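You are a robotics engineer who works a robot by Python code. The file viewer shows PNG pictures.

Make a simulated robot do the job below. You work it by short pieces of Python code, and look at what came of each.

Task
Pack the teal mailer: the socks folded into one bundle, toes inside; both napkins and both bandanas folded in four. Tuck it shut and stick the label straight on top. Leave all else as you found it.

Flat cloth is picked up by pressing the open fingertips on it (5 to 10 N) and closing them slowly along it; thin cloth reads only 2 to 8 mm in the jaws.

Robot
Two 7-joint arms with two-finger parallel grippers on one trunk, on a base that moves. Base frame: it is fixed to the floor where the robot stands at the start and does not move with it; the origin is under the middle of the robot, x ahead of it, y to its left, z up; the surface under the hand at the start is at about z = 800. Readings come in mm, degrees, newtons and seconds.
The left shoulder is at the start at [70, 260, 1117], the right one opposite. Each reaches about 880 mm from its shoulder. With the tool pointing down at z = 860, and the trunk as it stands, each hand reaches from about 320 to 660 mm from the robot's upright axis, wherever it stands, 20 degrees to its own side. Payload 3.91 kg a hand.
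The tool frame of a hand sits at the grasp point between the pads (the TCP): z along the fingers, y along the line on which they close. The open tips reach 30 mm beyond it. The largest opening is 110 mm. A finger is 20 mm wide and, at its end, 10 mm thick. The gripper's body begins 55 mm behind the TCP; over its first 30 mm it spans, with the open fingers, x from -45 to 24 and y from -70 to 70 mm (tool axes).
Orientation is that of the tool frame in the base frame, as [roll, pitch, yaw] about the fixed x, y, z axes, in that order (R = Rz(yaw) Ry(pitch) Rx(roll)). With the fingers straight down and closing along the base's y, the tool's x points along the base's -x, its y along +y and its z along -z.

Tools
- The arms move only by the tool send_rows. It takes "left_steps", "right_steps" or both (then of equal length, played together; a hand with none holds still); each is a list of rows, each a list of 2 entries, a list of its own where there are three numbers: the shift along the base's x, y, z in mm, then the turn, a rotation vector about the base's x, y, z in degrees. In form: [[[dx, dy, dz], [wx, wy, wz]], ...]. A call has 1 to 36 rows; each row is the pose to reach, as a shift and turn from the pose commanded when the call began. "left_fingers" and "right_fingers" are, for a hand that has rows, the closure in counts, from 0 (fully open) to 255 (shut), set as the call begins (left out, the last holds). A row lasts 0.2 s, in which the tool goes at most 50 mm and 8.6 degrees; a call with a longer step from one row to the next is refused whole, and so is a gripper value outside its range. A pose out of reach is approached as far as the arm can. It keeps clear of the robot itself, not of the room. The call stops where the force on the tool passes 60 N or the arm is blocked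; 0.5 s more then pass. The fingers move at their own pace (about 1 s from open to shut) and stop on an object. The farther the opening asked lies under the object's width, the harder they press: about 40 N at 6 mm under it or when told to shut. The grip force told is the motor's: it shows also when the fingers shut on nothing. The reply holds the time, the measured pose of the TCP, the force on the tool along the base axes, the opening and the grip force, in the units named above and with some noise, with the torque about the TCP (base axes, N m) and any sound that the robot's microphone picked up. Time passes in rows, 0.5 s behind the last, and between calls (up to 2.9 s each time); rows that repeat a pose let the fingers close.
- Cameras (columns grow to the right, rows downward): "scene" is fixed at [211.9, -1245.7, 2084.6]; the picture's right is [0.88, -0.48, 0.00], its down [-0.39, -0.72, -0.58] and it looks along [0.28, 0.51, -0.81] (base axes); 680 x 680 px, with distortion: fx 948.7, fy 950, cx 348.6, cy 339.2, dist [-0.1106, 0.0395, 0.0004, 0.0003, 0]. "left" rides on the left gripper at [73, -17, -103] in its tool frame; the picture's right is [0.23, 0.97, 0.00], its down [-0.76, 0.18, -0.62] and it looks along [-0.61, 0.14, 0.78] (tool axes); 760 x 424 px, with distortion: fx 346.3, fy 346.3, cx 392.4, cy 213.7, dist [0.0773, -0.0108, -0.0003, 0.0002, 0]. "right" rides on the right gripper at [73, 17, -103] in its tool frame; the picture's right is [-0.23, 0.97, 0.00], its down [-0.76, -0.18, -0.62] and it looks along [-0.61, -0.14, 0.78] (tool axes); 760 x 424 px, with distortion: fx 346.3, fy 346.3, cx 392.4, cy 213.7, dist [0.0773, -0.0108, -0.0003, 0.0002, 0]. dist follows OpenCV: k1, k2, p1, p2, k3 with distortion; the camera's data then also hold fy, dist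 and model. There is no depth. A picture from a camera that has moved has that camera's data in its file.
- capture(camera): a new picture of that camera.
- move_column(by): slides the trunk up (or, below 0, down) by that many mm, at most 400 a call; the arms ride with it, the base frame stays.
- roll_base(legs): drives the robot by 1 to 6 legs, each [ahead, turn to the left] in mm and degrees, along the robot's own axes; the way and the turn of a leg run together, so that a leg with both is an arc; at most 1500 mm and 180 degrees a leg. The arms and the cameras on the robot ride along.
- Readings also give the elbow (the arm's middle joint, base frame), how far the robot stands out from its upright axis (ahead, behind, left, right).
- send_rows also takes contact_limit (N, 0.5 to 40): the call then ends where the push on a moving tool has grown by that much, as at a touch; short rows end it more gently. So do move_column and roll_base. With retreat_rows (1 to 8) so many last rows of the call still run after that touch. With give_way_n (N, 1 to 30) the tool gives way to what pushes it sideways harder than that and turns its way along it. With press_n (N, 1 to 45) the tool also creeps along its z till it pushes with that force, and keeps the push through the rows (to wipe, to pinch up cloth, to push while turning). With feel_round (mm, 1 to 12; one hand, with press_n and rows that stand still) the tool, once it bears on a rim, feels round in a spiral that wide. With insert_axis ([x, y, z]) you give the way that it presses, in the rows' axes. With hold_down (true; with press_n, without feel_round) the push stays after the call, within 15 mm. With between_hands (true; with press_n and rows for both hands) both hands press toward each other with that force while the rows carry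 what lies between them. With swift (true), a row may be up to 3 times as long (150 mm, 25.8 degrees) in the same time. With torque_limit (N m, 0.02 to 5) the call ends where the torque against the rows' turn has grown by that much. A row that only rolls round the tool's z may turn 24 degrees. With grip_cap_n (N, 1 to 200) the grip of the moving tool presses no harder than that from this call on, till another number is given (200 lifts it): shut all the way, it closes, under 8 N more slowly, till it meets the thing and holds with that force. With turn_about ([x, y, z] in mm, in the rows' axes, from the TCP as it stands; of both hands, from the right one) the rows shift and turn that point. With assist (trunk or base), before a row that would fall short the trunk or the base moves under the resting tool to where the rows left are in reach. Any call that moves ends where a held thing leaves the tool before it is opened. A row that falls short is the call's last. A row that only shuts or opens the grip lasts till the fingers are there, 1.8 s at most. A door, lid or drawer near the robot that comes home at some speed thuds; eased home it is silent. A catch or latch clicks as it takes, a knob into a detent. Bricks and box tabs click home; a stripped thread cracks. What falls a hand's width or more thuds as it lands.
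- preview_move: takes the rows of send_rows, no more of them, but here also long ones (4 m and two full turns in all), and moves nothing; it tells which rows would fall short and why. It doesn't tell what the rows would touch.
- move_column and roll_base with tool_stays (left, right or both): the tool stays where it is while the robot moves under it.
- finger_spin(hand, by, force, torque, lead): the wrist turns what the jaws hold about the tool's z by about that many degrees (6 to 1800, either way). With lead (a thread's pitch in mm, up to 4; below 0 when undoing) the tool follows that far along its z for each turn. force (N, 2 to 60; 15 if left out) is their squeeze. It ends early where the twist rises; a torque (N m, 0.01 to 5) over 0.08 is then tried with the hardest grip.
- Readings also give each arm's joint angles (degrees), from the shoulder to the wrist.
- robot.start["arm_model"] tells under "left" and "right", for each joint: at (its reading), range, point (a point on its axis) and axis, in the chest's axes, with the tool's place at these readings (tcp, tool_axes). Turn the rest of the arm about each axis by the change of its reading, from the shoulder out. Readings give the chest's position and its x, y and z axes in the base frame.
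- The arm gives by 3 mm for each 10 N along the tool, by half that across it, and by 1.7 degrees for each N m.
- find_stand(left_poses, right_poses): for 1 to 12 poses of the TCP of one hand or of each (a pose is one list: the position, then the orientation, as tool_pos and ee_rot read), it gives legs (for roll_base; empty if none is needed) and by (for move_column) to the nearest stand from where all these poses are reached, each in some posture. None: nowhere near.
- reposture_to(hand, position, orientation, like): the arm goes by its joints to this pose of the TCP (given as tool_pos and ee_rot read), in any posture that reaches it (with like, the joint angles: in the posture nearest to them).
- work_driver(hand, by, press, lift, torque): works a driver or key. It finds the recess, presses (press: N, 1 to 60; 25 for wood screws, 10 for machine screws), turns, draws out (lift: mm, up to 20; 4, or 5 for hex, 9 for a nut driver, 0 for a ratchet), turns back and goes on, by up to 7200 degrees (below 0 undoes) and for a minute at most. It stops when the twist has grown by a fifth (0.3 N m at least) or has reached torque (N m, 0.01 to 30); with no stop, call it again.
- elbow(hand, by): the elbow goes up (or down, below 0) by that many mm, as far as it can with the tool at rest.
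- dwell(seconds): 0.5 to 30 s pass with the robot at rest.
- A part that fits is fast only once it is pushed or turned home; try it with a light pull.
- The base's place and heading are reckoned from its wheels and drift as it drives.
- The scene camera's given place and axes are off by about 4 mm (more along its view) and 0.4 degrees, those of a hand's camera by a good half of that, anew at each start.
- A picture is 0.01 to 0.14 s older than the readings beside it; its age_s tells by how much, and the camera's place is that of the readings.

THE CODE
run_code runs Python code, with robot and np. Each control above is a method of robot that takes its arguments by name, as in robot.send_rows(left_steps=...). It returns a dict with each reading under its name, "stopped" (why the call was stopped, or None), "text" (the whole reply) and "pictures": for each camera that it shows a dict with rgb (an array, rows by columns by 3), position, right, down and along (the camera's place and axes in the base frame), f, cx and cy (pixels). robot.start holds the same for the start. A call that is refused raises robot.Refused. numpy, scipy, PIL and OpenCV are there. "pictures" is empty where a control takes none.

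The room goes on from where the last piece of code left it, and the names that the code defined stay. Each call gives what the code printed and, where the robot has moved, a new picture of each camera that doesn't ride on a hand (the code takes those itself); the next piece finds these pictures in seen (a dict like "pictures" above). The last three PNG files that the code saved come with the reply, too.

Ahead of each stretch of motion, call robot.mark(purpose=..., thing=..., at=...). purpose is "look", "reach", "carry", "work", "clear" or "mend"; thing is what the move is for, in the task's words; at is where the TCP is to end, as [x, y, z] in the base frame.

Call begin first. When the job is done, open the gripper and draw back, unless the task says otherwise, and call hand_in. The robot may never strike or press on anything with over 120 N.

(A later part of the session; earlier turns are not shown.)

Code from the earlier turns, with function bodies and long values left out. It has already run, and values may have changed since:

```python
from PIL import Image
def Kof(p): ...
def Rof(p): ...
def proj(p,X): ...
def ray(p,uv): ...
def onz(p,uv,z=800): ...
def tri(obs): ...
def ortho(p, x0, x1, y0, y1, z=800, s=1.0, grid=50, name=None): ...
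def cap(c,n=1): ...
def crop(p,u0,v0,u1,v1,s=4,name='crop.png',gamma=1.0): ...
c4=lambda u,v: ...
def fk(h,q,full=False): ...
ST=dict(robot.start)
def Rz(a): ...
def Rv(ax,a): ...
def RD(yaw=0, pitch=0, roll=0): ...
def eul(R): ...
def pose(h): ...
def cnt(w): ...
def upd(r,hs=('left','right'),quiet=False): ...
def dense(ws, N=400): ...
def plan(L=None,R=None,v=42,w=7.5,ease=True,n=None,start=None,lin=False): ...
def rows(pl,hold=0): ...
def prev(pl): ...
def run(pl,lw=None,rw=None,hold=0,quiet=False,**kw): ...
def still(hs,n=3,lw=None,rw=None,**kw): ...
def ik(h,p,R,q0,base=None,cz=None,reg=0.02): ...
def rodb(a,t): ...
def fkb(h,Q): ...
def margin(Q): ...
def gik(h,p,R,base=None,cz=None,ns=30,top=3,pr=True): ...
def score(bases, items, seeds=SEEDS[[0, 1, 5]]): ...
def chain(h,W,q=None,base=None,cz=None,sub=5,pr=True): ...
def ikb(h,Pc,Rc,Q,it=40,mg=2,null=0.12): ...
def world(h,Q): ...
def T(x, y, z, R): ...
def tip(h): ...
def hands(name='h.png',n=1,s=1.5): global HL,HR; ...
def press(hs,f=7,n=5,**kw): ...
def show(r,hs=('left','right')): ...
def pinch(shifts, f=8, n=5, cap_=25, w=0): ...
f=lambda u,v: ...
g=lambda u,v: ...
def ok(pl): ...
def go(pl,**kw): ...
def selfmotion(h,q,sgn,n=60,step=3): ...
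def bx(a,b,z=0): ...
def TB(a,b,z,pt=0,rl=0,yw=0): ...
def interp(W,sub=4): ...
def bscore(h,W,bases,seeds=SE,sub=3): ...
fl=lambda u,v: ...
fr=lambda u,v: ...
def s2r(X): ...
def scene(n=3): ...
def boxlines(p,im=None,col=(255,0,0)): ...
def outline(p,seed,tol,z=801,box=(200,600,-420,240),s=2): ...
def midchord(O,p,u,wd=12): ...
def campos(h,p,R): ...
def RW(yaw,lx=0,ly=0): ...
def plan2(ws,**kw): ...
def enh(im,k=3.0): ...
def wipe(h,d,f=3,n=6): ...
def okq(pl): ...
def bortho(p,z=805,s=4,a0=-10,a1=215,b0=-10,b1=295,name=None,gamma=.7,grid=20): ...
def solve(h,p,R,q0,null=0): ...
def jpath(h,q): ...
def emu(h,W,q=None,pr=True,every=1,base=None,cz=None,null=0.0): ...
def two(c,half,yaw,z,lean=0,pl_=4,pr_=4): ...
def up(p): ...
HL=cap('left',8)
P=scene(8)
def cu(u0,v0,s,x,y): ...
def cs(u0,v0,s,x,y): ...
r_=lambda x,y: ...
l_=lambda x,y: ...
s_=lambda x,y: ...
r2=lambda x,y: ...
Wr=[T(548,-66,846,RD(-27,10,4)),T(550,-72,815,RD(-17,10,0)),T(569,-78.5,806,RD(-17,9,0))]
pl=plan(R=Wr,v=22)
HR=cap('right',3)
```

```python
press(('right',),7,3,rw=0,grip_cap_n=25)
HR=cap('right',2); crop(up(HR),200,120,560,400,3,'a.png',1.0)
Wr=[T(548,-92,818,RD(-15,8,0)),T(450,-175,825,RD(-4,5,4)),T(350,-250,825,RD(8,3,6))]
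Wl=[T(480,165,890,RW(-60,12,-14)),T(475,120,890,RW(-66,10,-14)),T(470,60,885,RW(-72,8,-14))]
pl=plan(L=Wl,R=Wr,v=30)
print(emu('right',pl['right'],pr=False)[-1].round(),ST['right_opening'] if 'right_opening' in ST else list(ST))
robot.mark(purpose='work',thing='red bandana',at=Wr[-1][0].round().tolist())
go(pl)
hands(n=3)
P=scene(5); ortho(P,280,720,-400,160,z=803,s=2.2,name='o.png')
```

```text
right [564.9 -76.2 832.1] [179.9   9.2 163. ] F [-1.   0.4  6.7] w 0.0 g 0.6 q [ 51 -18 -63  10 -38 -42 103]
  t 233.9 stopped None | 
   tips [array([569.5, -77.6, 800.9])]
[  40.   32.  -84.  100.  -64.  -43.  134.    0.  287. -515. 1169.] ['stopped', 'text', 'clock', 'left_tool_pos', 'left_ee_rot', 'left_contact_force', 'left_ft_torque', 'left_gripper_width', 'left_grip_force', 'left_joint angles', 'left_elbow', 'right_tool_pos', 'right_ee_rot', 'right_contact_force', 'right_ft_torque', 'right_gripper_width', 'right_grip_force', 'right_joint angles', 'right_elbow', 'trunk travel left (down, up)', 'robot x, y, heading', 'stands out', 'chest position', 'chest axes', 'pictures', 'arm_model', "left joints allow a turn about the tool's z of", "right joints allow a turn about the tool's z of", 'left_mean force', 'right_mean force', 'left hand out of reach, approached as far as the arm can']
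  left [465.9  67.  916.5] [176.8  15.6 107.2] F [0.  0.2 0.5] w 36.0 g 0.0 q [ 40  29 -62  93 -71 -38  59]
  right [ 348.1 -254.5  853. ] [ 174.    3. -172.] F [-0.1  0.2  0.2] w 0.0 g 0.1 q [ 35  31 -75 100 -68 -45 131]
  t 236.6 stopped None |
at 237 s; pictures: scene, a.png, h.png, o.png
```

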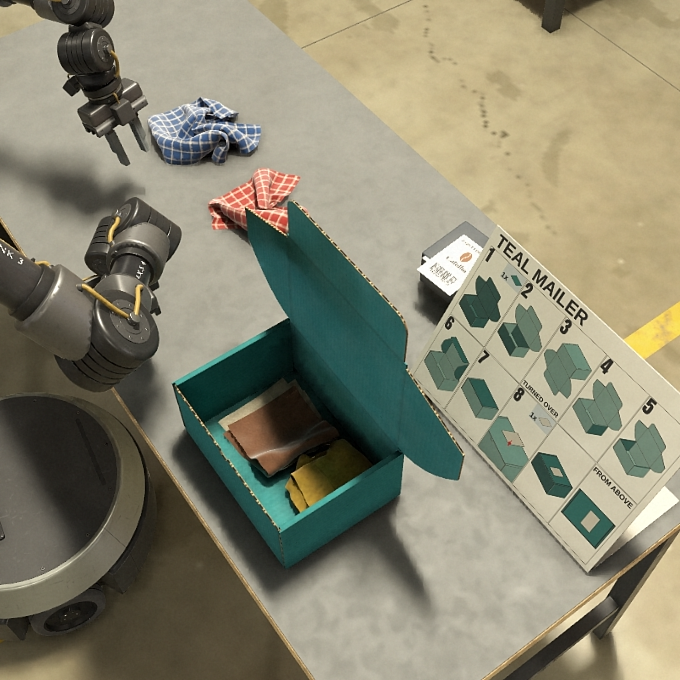

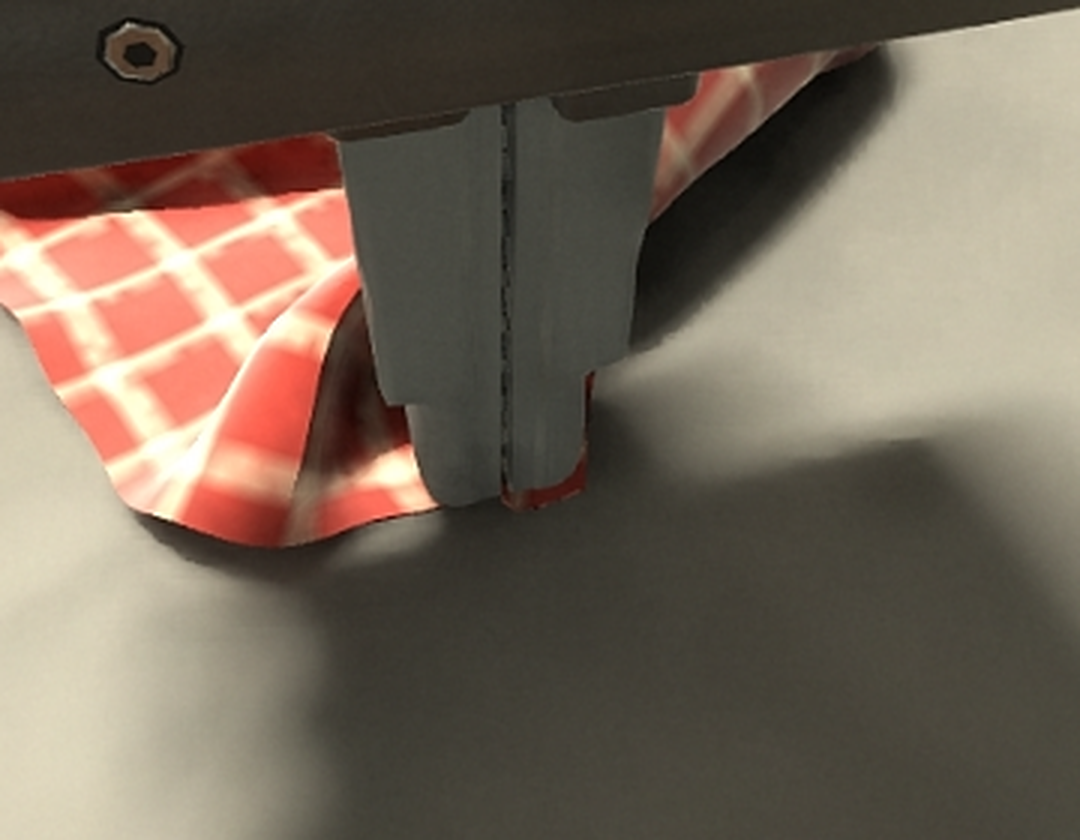

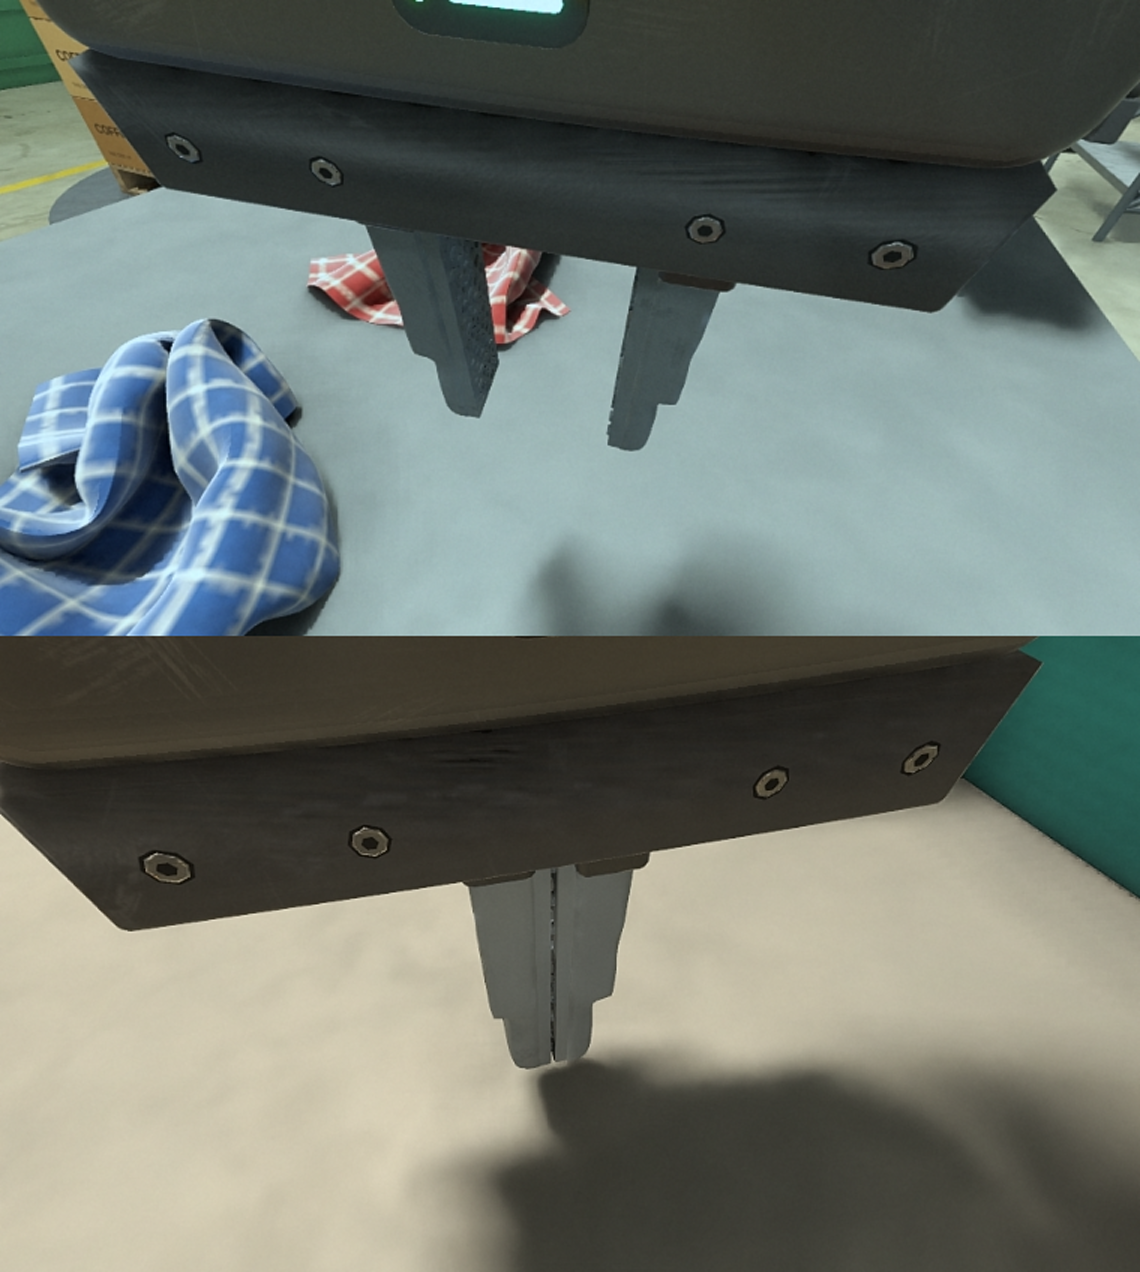

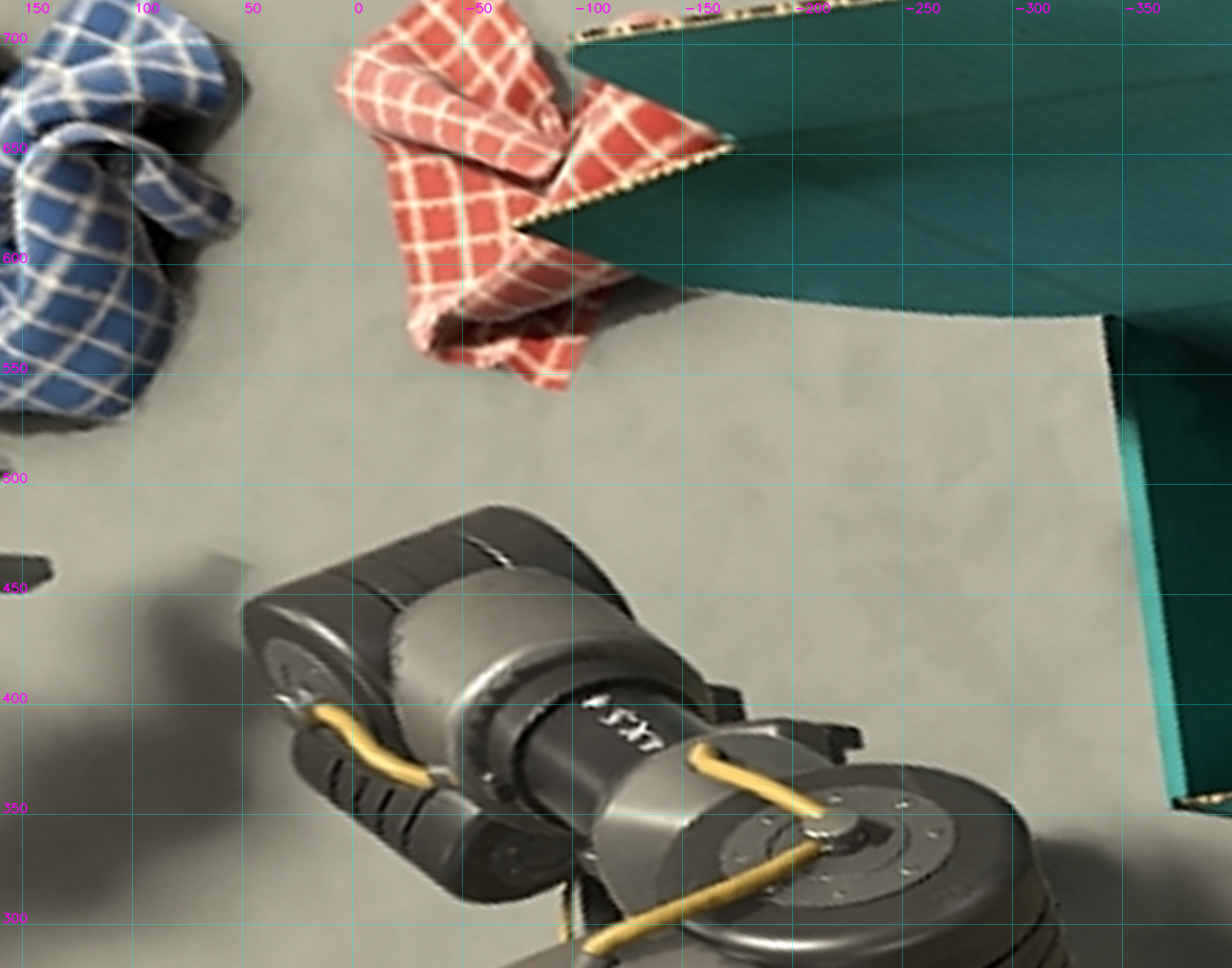

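```python
Wr=[T(450,-170,850,RD(-4,9,3)),T(535,-85,838,RD(-15,11,0))]
Wl=[T(475,110,885,RW(-70,8,-14)),T(480,125,885,RW(-72,8,-14))]
pl=plan(L=Wl,R=Wr,v=42)
robot.mark(purpose='mend',thing='red bandana',at=[568,-72,832])
go(pl,rw=46,grip_cap_n=200)
HR=cap('right',4); crop(up(HR),200,120,560,400,3.4,'a.png',1.0)
ortho(HR,520,660,-170,0,z=801,s=6,grid=10,name='o.png')
```

```text
left [475.6 132.  916.2] [176.4  15.9 107.6] F [0.1 0.1 0.3] w 36.0 g 0.1 q [ 40  37 -61  94 -67 -33  52]
  right [529.7 -83.7 869.9] [-179.8   10.8  165. ] F [ 0.  -0.3  0.3] w 46.2 g 0.1 q [ 50  -5 -74  47 -62 -49 137]
  t 238.8 stopped None |
at 239 s; pictures: scene, a.png, o.png
```

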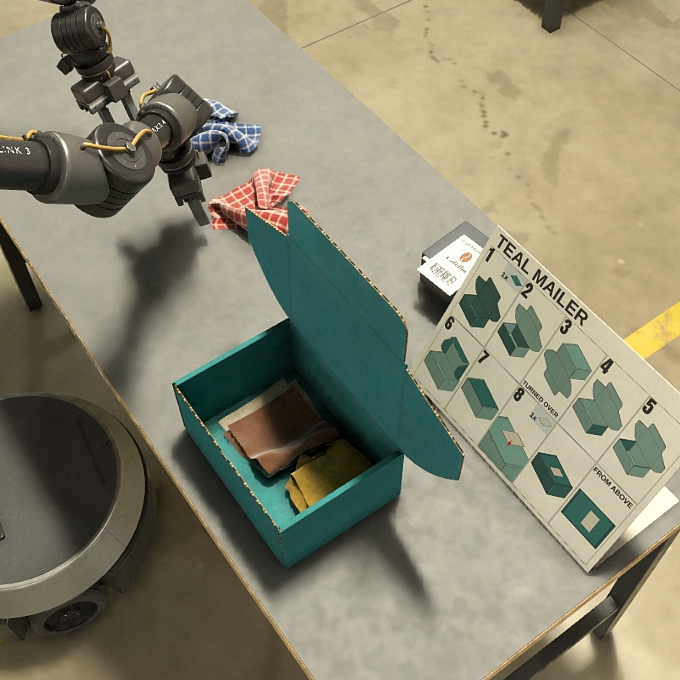

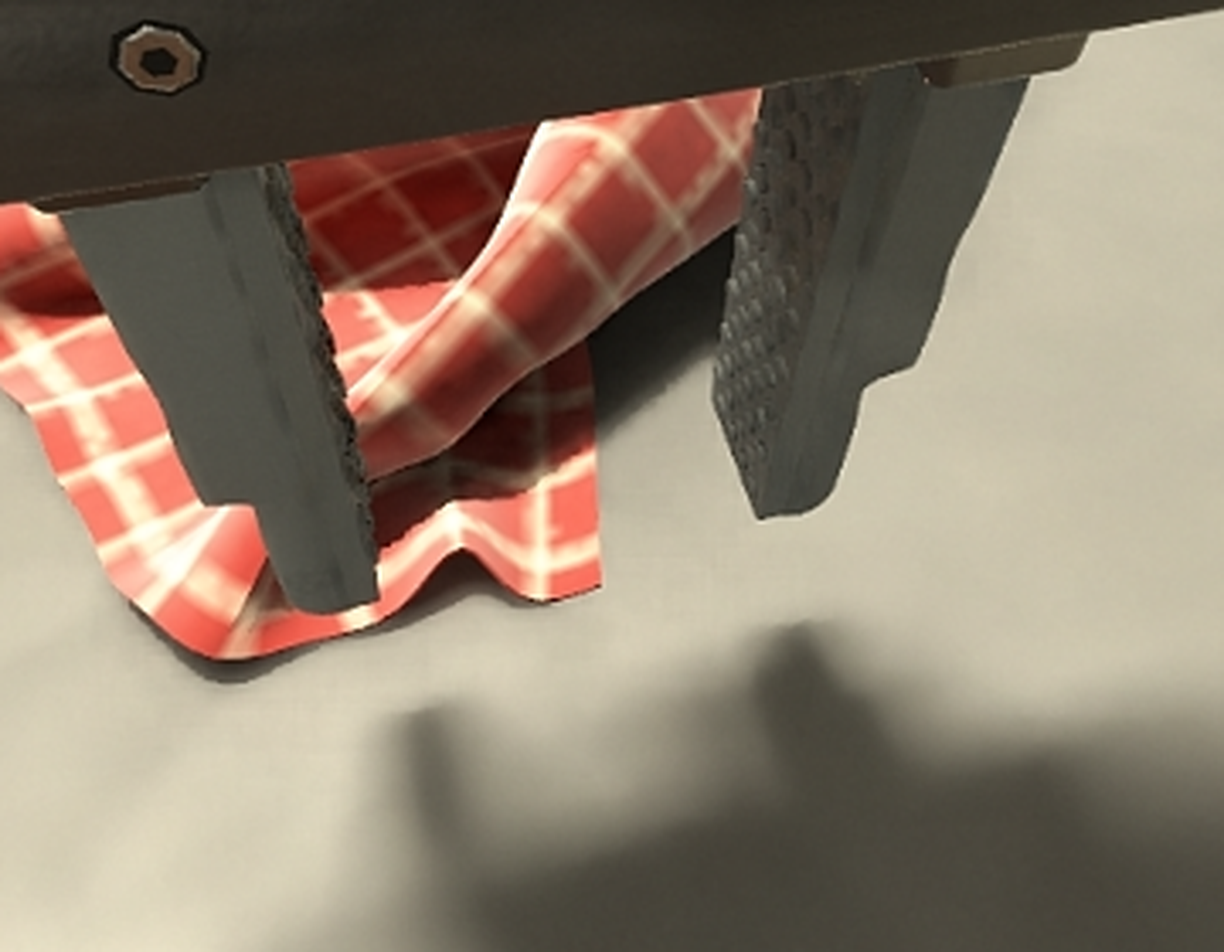

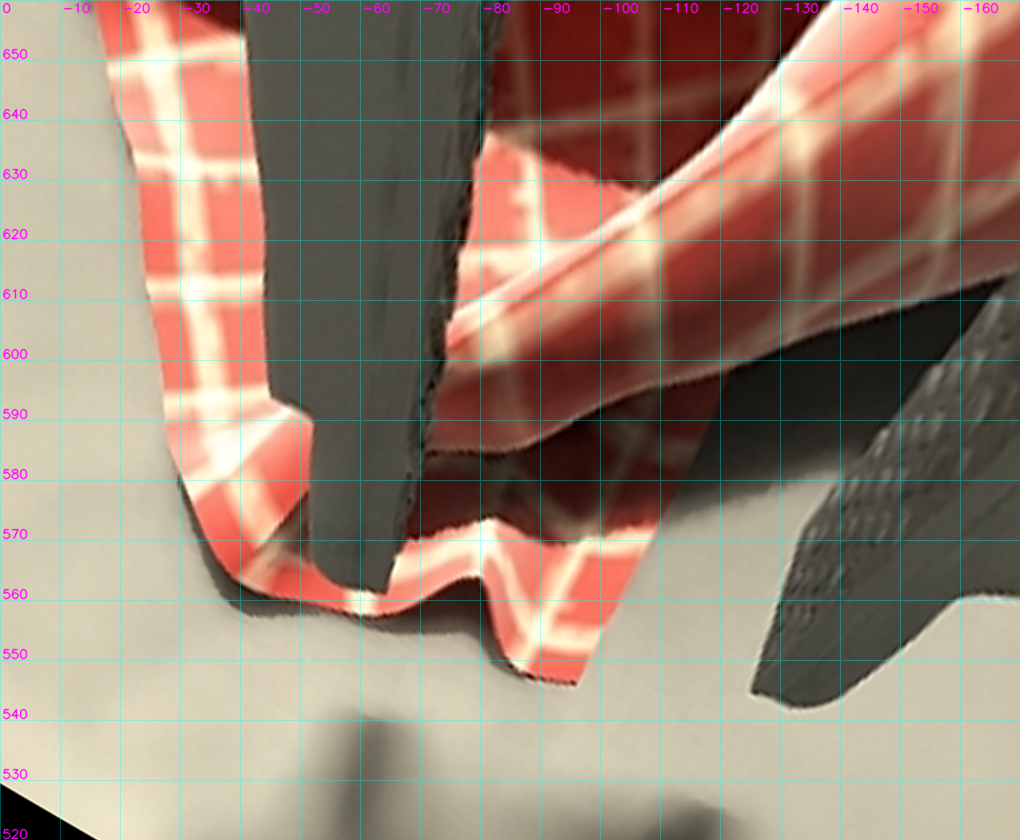

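```python
Wr=[T(548,-75,816,RD(-19,9,0)),T(571,-82,805,RD(-20,8,0))]
pl=plan(R=Wr,v=20)
print(emu('right',pl['right'],pr=False)[-1].round())
robot.mark(purpose='reach',thing='red bandana',at=Wr[-1][0].round().tolist())
go(pl,rw=40)
press(('right',),8,4)
HR=cap('right',3); a=crop(up(HR),200,120,560,330,3.2,None,1.0)
press(('right',),8,3,rw=0,grip_cap_n=25)
HR=cap('right',3); b=crop(up(HR),200,120,560,330,3.2,None,1.0)
Image.fromarray(np.vstack([a,b])).save('a.png')
```

```text
[  51.  -19.  -58.    7.  -37.  -43.  101.    0.  353. -194. 1221.]
  right [566.8 -80.2 835.9] [179.8   8.2 159.7] F [-0.3  0.2  0.6] w 40.3 g 0.0 q [ 43 -13 -46  26 -30 -59  91]
  t 241.1 stopped None | 
  right [567.3 -79.8 831.9] [180.    8.2 159.7] F [-2.4 -1.3 10.6] w 40.3 g 0.3 q [ 44 -15 -46  22 -28 -57  88]
  t 242.2 stopped None | 
   tips [array([571.3, -81.3, 800.8])]
  right [567.6 -80.  831.9] [179.8   8.2 159.8] F [-1.8 -0.1  8.3] w 2.0 g 24.3 q [ 44 -14 -46  23 -28 -57  88]
  t 244.4 stopped None | 
   tips [array([571.7, -81.4, 800.8])]
at 244 s; pictures: scene, a.png
```

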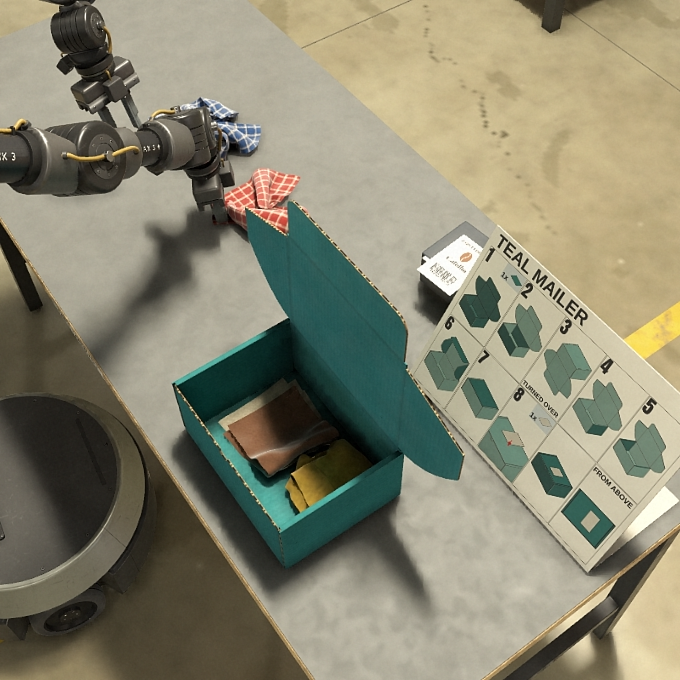

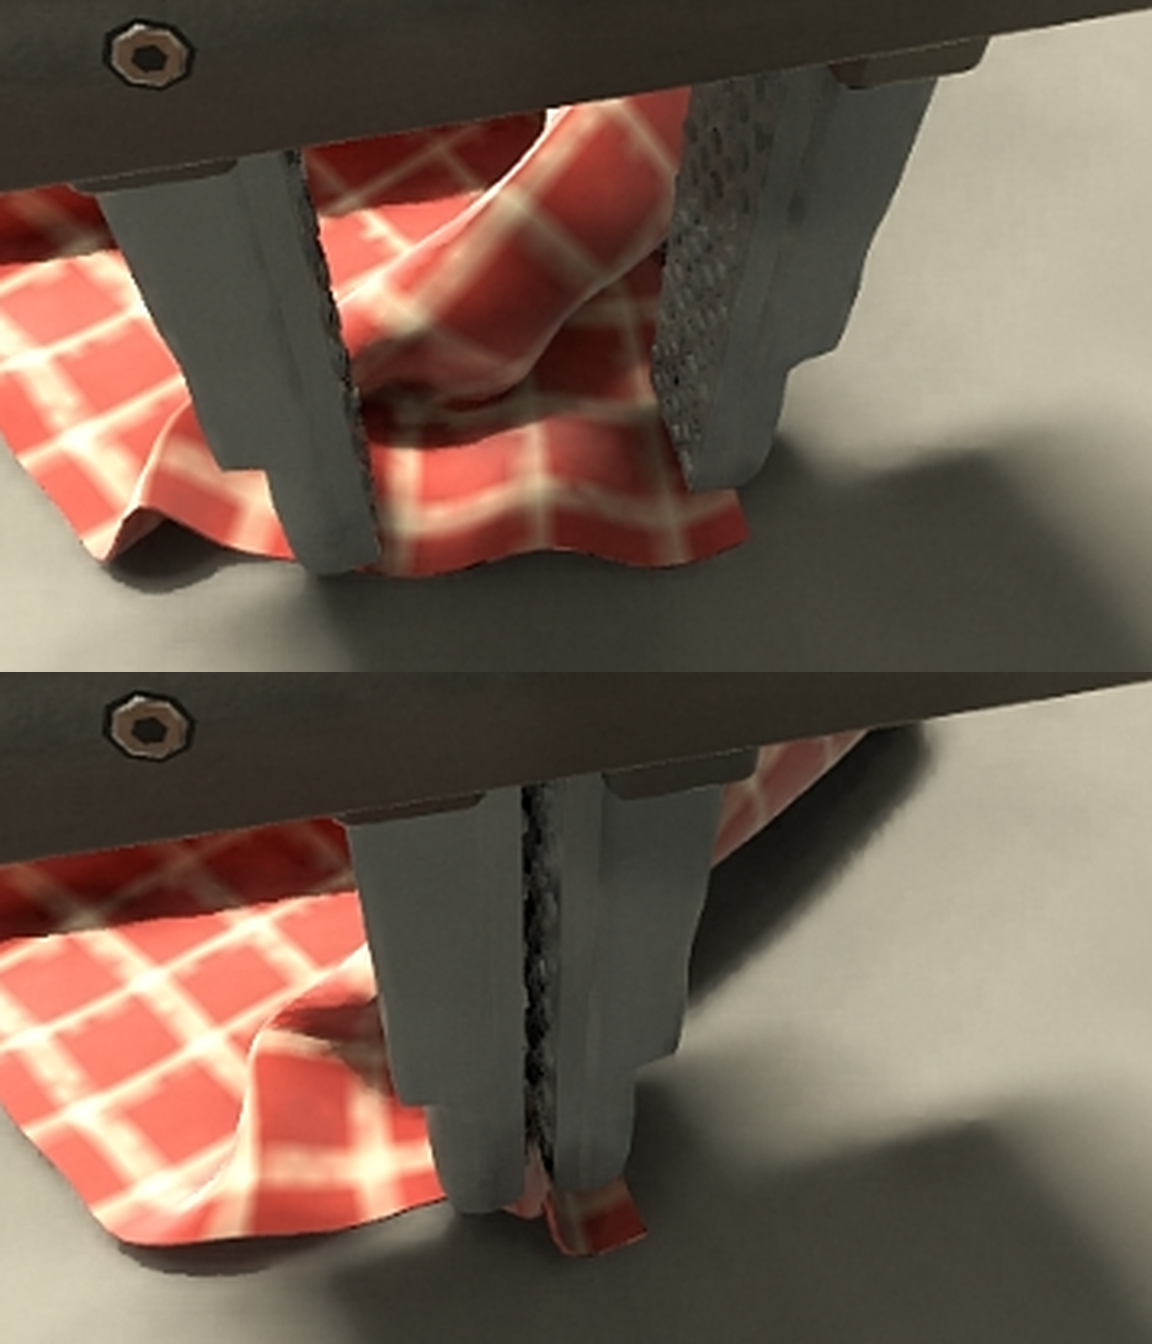

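```python
Wr=[T(548,-95,818,RD(-16,8,0)),T(450,-175,825,RD(-4,5,4)),T(350,-250,825,RD(8,3,6))]
Wl=[T(480,125,885,RW(-72,8,-14)),T(478,100,888,RW(-74,8,-14)),T(475,40,890,RW(-78,6,-12))]
pl=plan(L=Wl,R=Wr,v=28)
robot.mark(purpose='work',thing='red bandana',at=Wr[-1][0].round().tolist())
go(pl)
hands(n=3)
P=scene(5); a=ortho(P,320,700,-380,120,z=803,s=2.2); b=ortho(HL,320,700,-380,120,z=803,s=2.2)
Image.fromarray(np.vstack([a,b])).save('o.png')
```

```text
left [472.4  46.5 921.7] [176.9  12.8 101.6] F [0.  0.2 0.3] w 36.0 g 0.1 q [ 46  25 -70  90 -72 -36  60]
  right [ 348.  -253.5  852.6] [ 174.1    3.  -171.9] F [0.1 0.  0.6] w 2.0 g 23.7 q [ 22  27 -54  98 -79 -53 123]
  t 247.3 stopped None |
at 247 s; pictures: scene, h.png, o.png
```

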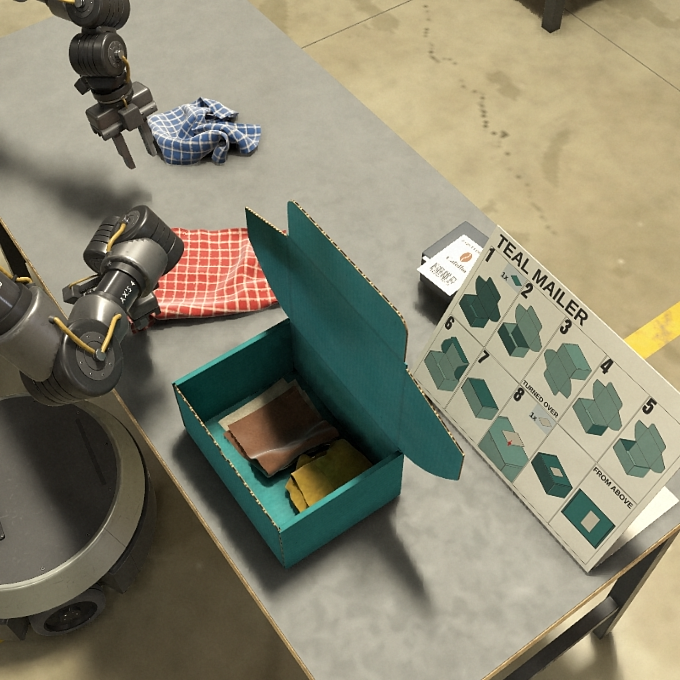

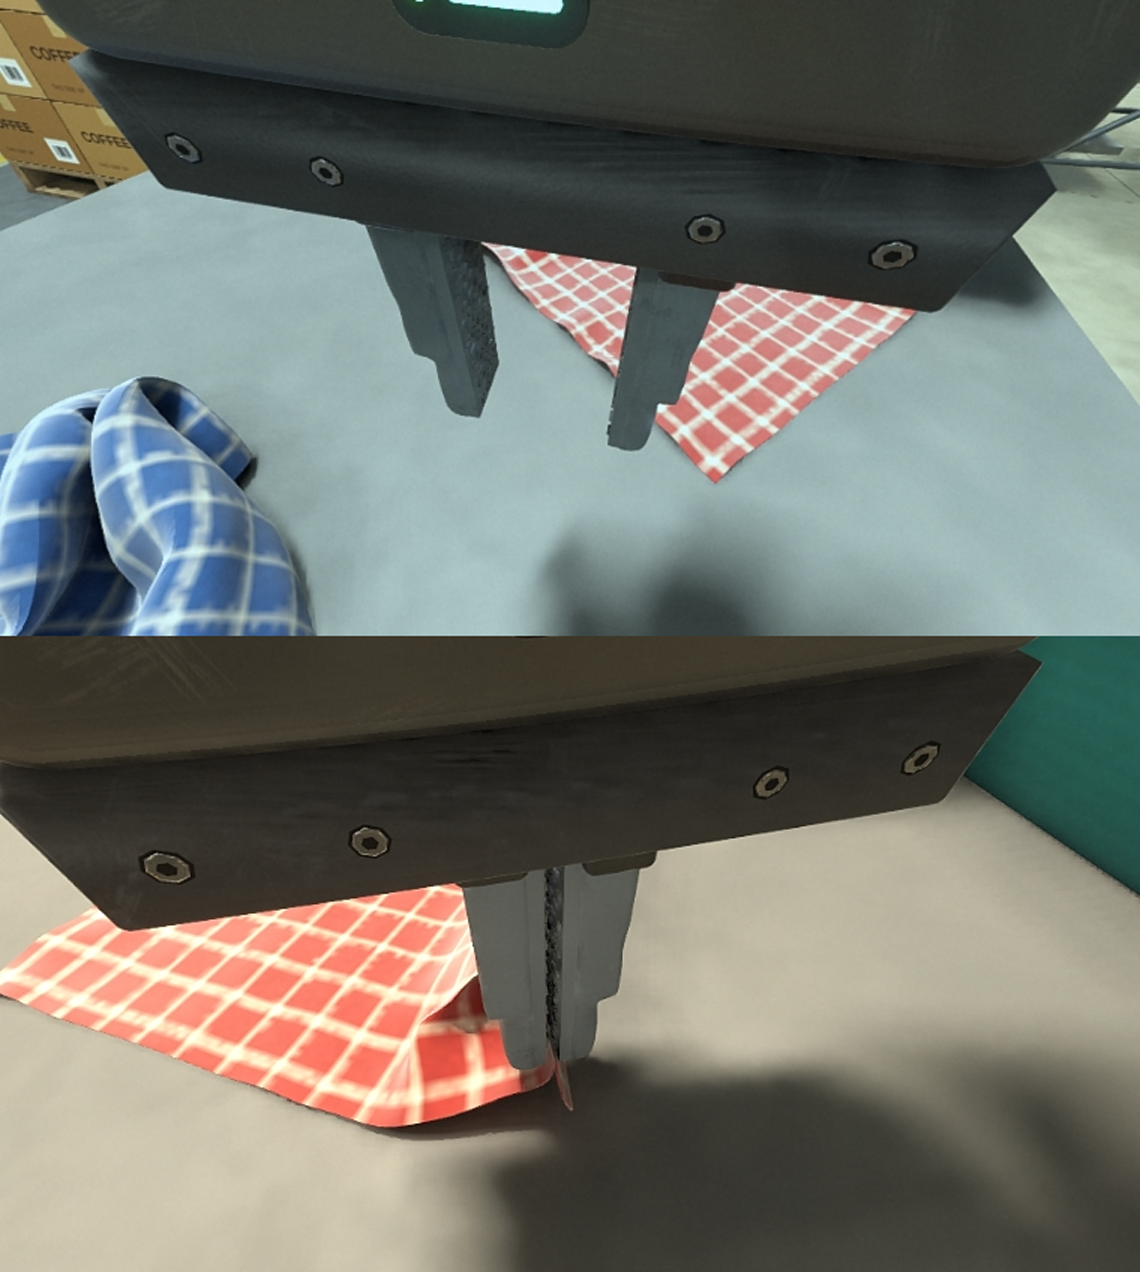

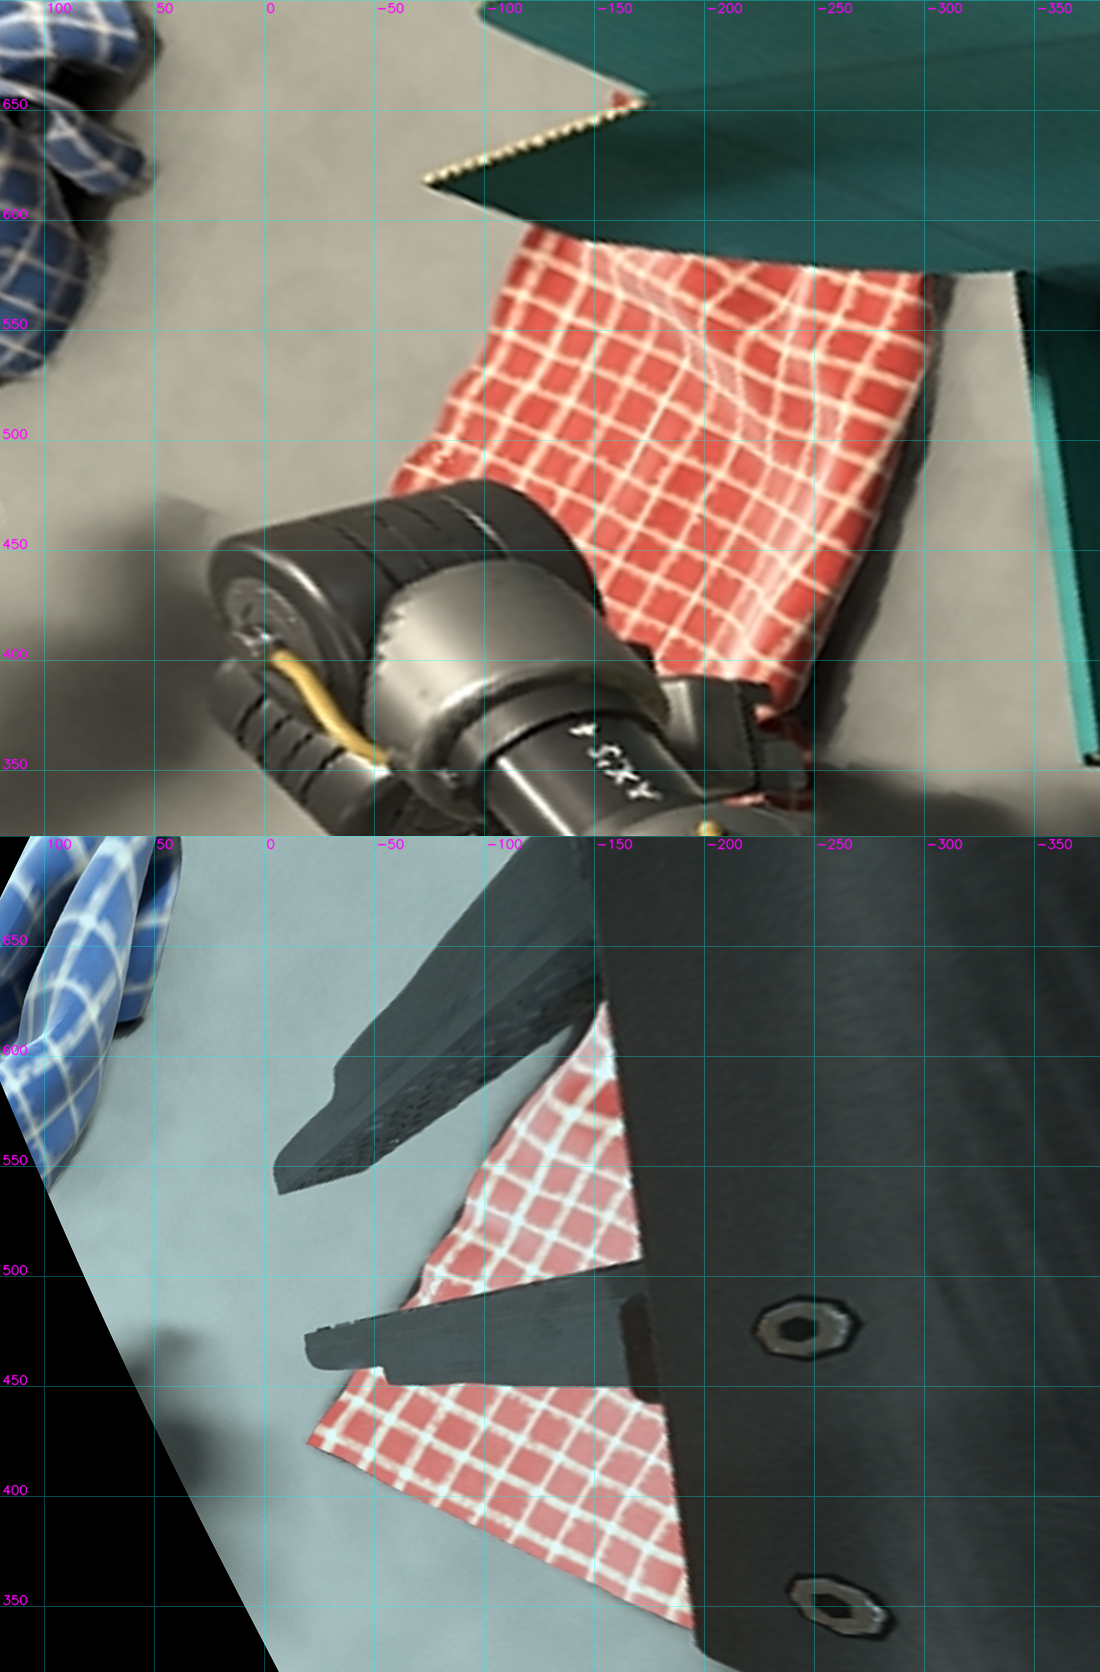

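```python
def dr(a): return np.array([np.cos(np.radians(a)),np.sin(np.radians(a))])
Bc=np.array([425,-20.]); pc=Bc+28*dr(-116)+20*dr(-28); print(pc)
Wl=[T(450,-15,855,RD(-50,8,-6)),T(*pc,825,RD(-26,5,0)),T(*pc,805,RD(-26,5,0))]
pl=plan(L=Wl,v=30); E=emu('left',pl['left'],pr=False); print(E[-1].round(),E[:,7].max(),okq(pl)); ql=E[-1,:7]
def pair(x,y,z,half,yaw=0,pt=5,rl=8):
    v=dr(yaw+90); return T(x+v[0]*half,y+v[1]*half,z,RD(yaw,pt,-rl)),T(x-v[0]*half,y-v[1]*half,z,RD(yaw,pt,rl))
ws=[pair(405,-130,870,96,-10,5,8),pair(470,-105,990,94,0,12,12),pair(540,-95,1085,94,0,20,14),pair(500,-95,1000,94,0,14,12),pair(410,-95,890,94,0,8,8),pair(310,-95,812,94,0,3,2)]
Lp=interp([Wl[-1]]+[w[0] for w in ws],4); Rp=interp([pose('right')]+[w[1] for w in ws],4)
emu('left',Lp,q=ql,every=4); emu('right',Rp,every=4)
print(ST['right_elbow'])
```

```text
[430.4 -54.6]
[  38.    6.  -71.   69.  -68.  -53.  106.    0.  317.  185. 1134.] 4.3588258080462184e-13 OK
1 [  38    6  -71   69  -68  -53  106    0  317  185 1134]
5 [  38   12  -63   87  -83  -49  134    0  318  231 1139]
9 [  60   21  -77  107  -83  -36  166    0  394  283 1249]
13 [  72   24  -75  108  -83  -31  165    0  419  300 1321]
17 [  64   23  -80  104  -79  -34  161    0  401  294 1269]
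21 [  51   20  -87  101  -73  -43  160    0  362  280 1199]
25 [  42   16  -94   96  -72  -50  163    0  321  249 1146]
1 [  23   27  -54   97  -79  -53  123    0  218 -492 1110]
5 [  34   26  -63  102  -84  -50  155    0  275 -484 1141]
9 [  58   27  -73  109  -84  -35  160    0  368 -489 1245]
13 [  70   26  -73  109  -83  -30  161    0  402 -487 1316]
17 [  62   26  -77  105  -79  -34  157    0  384 -481 1266]
21 [  50   24  -84  102  -73  -43  156    0  344 -469 1197]
25 [  40   20  -91   98  -71  -51  158    0  304 -441 1145]
[218.0, -492.0, 1111.0]
at 247 s; pictures: scene
```

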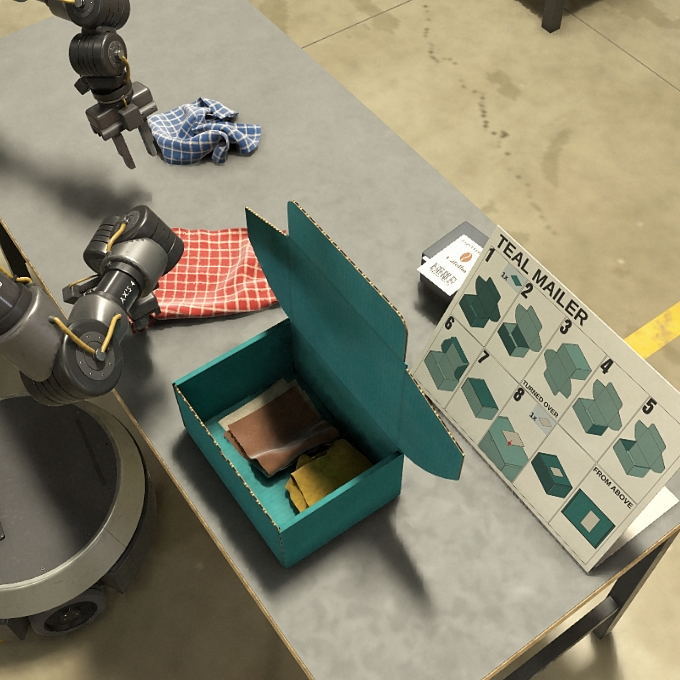

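```python
robot.mark(purpose='reach',thing='red bandana',at=Wl[-1][0].round().tolist())
go(pl,lw=42,grip_cap_n=200)
press(('left',),8,5)
HL=cap('left',3); a=crop(up(HL),200,120,560,330,3.2,None,1.0)
press(('left',),8,3,lw=0,grip_cap_n=25)
HL=cap('left',3); b=crop(up(HL),200,120,560,330,3.2,None,1.0)
Image.fromarray(np.vstack([a,b])).save('a.png')
print(np.linalg.norm(tip('left')-tip('right')))
```

```text
left [427.7 -53.2 835.8] [-180.     5.1  154. ] F [0.3 0.2 0.5] w 41.9 g 0.0 q [ 41   6 -76  70 -67 -49 110]
  t 249.9 stopped None | 
  left [428.4 -53.6 831.8] [180.    5.1 153.9] F [-1.1  1.7  9.4] w 41.9 g 0.0 q [ 41   6 -77  68 -66 -48 109]
  t 251.0 stopped None | 
   tips [array([430.8, -54.8, 801. ])]
  left [427.7 -55.9 831.9] [-179.7    5.1  154.2] F [-1.7 -4.1  7.5] w 2.0 g 24.8 q [ 41   6 -77  68 -66 -48 109]
  t 253.5 stopped None | 
   tips [array([430. , -57.2, 801.1])]
209.55138088699883
at 253 s; pictures: scene, a.png
```

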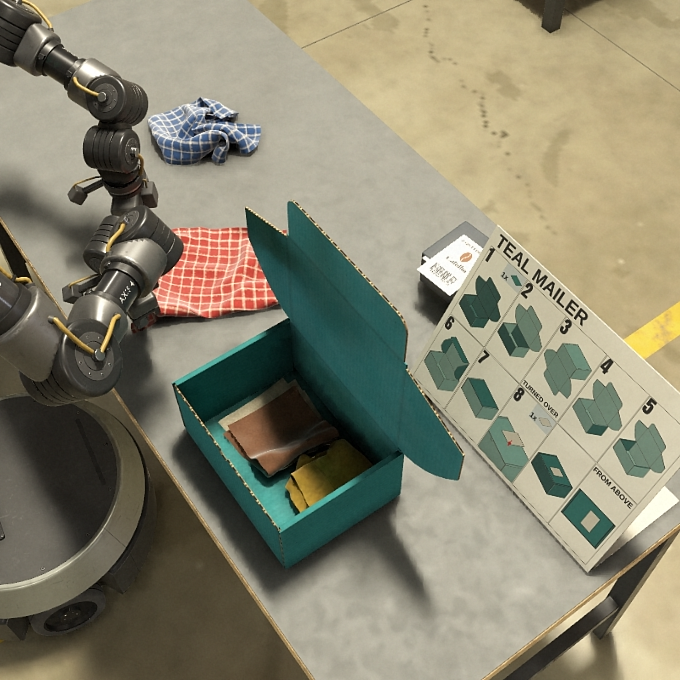

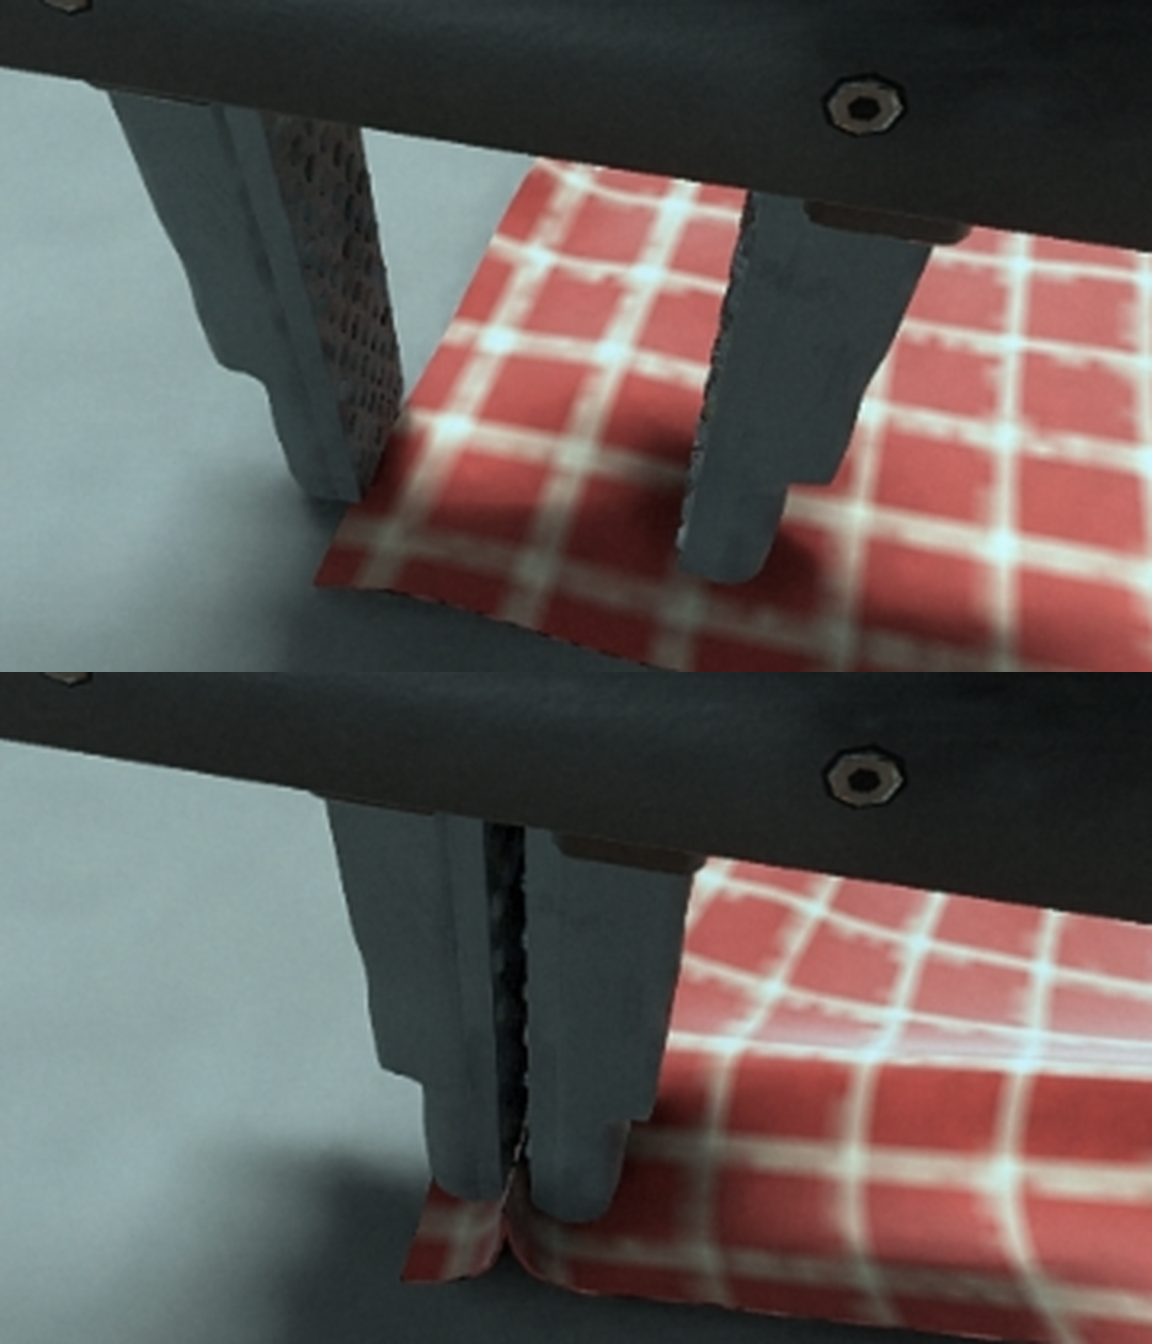

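```python
ws=[pair(398,-145,850,101.5,-17,5,6),pair(440,-115,950,101.5,-6,9,10),pair(500,-95,1040,101.5,0,15,12),pair(535,-90,1100,101.5,0,18,12)]
pl=plan2(ws,v=32)
robot.mark(purpose='work',thing='red bandana',at=ws[-1][1][0].round().tolist())
go(pl,hold=2)
hands(n=2)
```

```text
left [ 526.    20.1 1127.2] [-168.6   17.7  179.9] F [0.1 0.4 0.4] w 2.0 g 24.5 q [ 88  24 -96 111 -70 -21 172]
  right [ 525.9 -198.3 1130.2] [ 168.1   17.9 -179.9] F [-0.2  0.2  0. ] w 2.0 g 24.3 q [ 87  26 -95 111 -71 -21 169]
  t 256.9 stopped None |
at 259 s; pictures: scene, h.png
```

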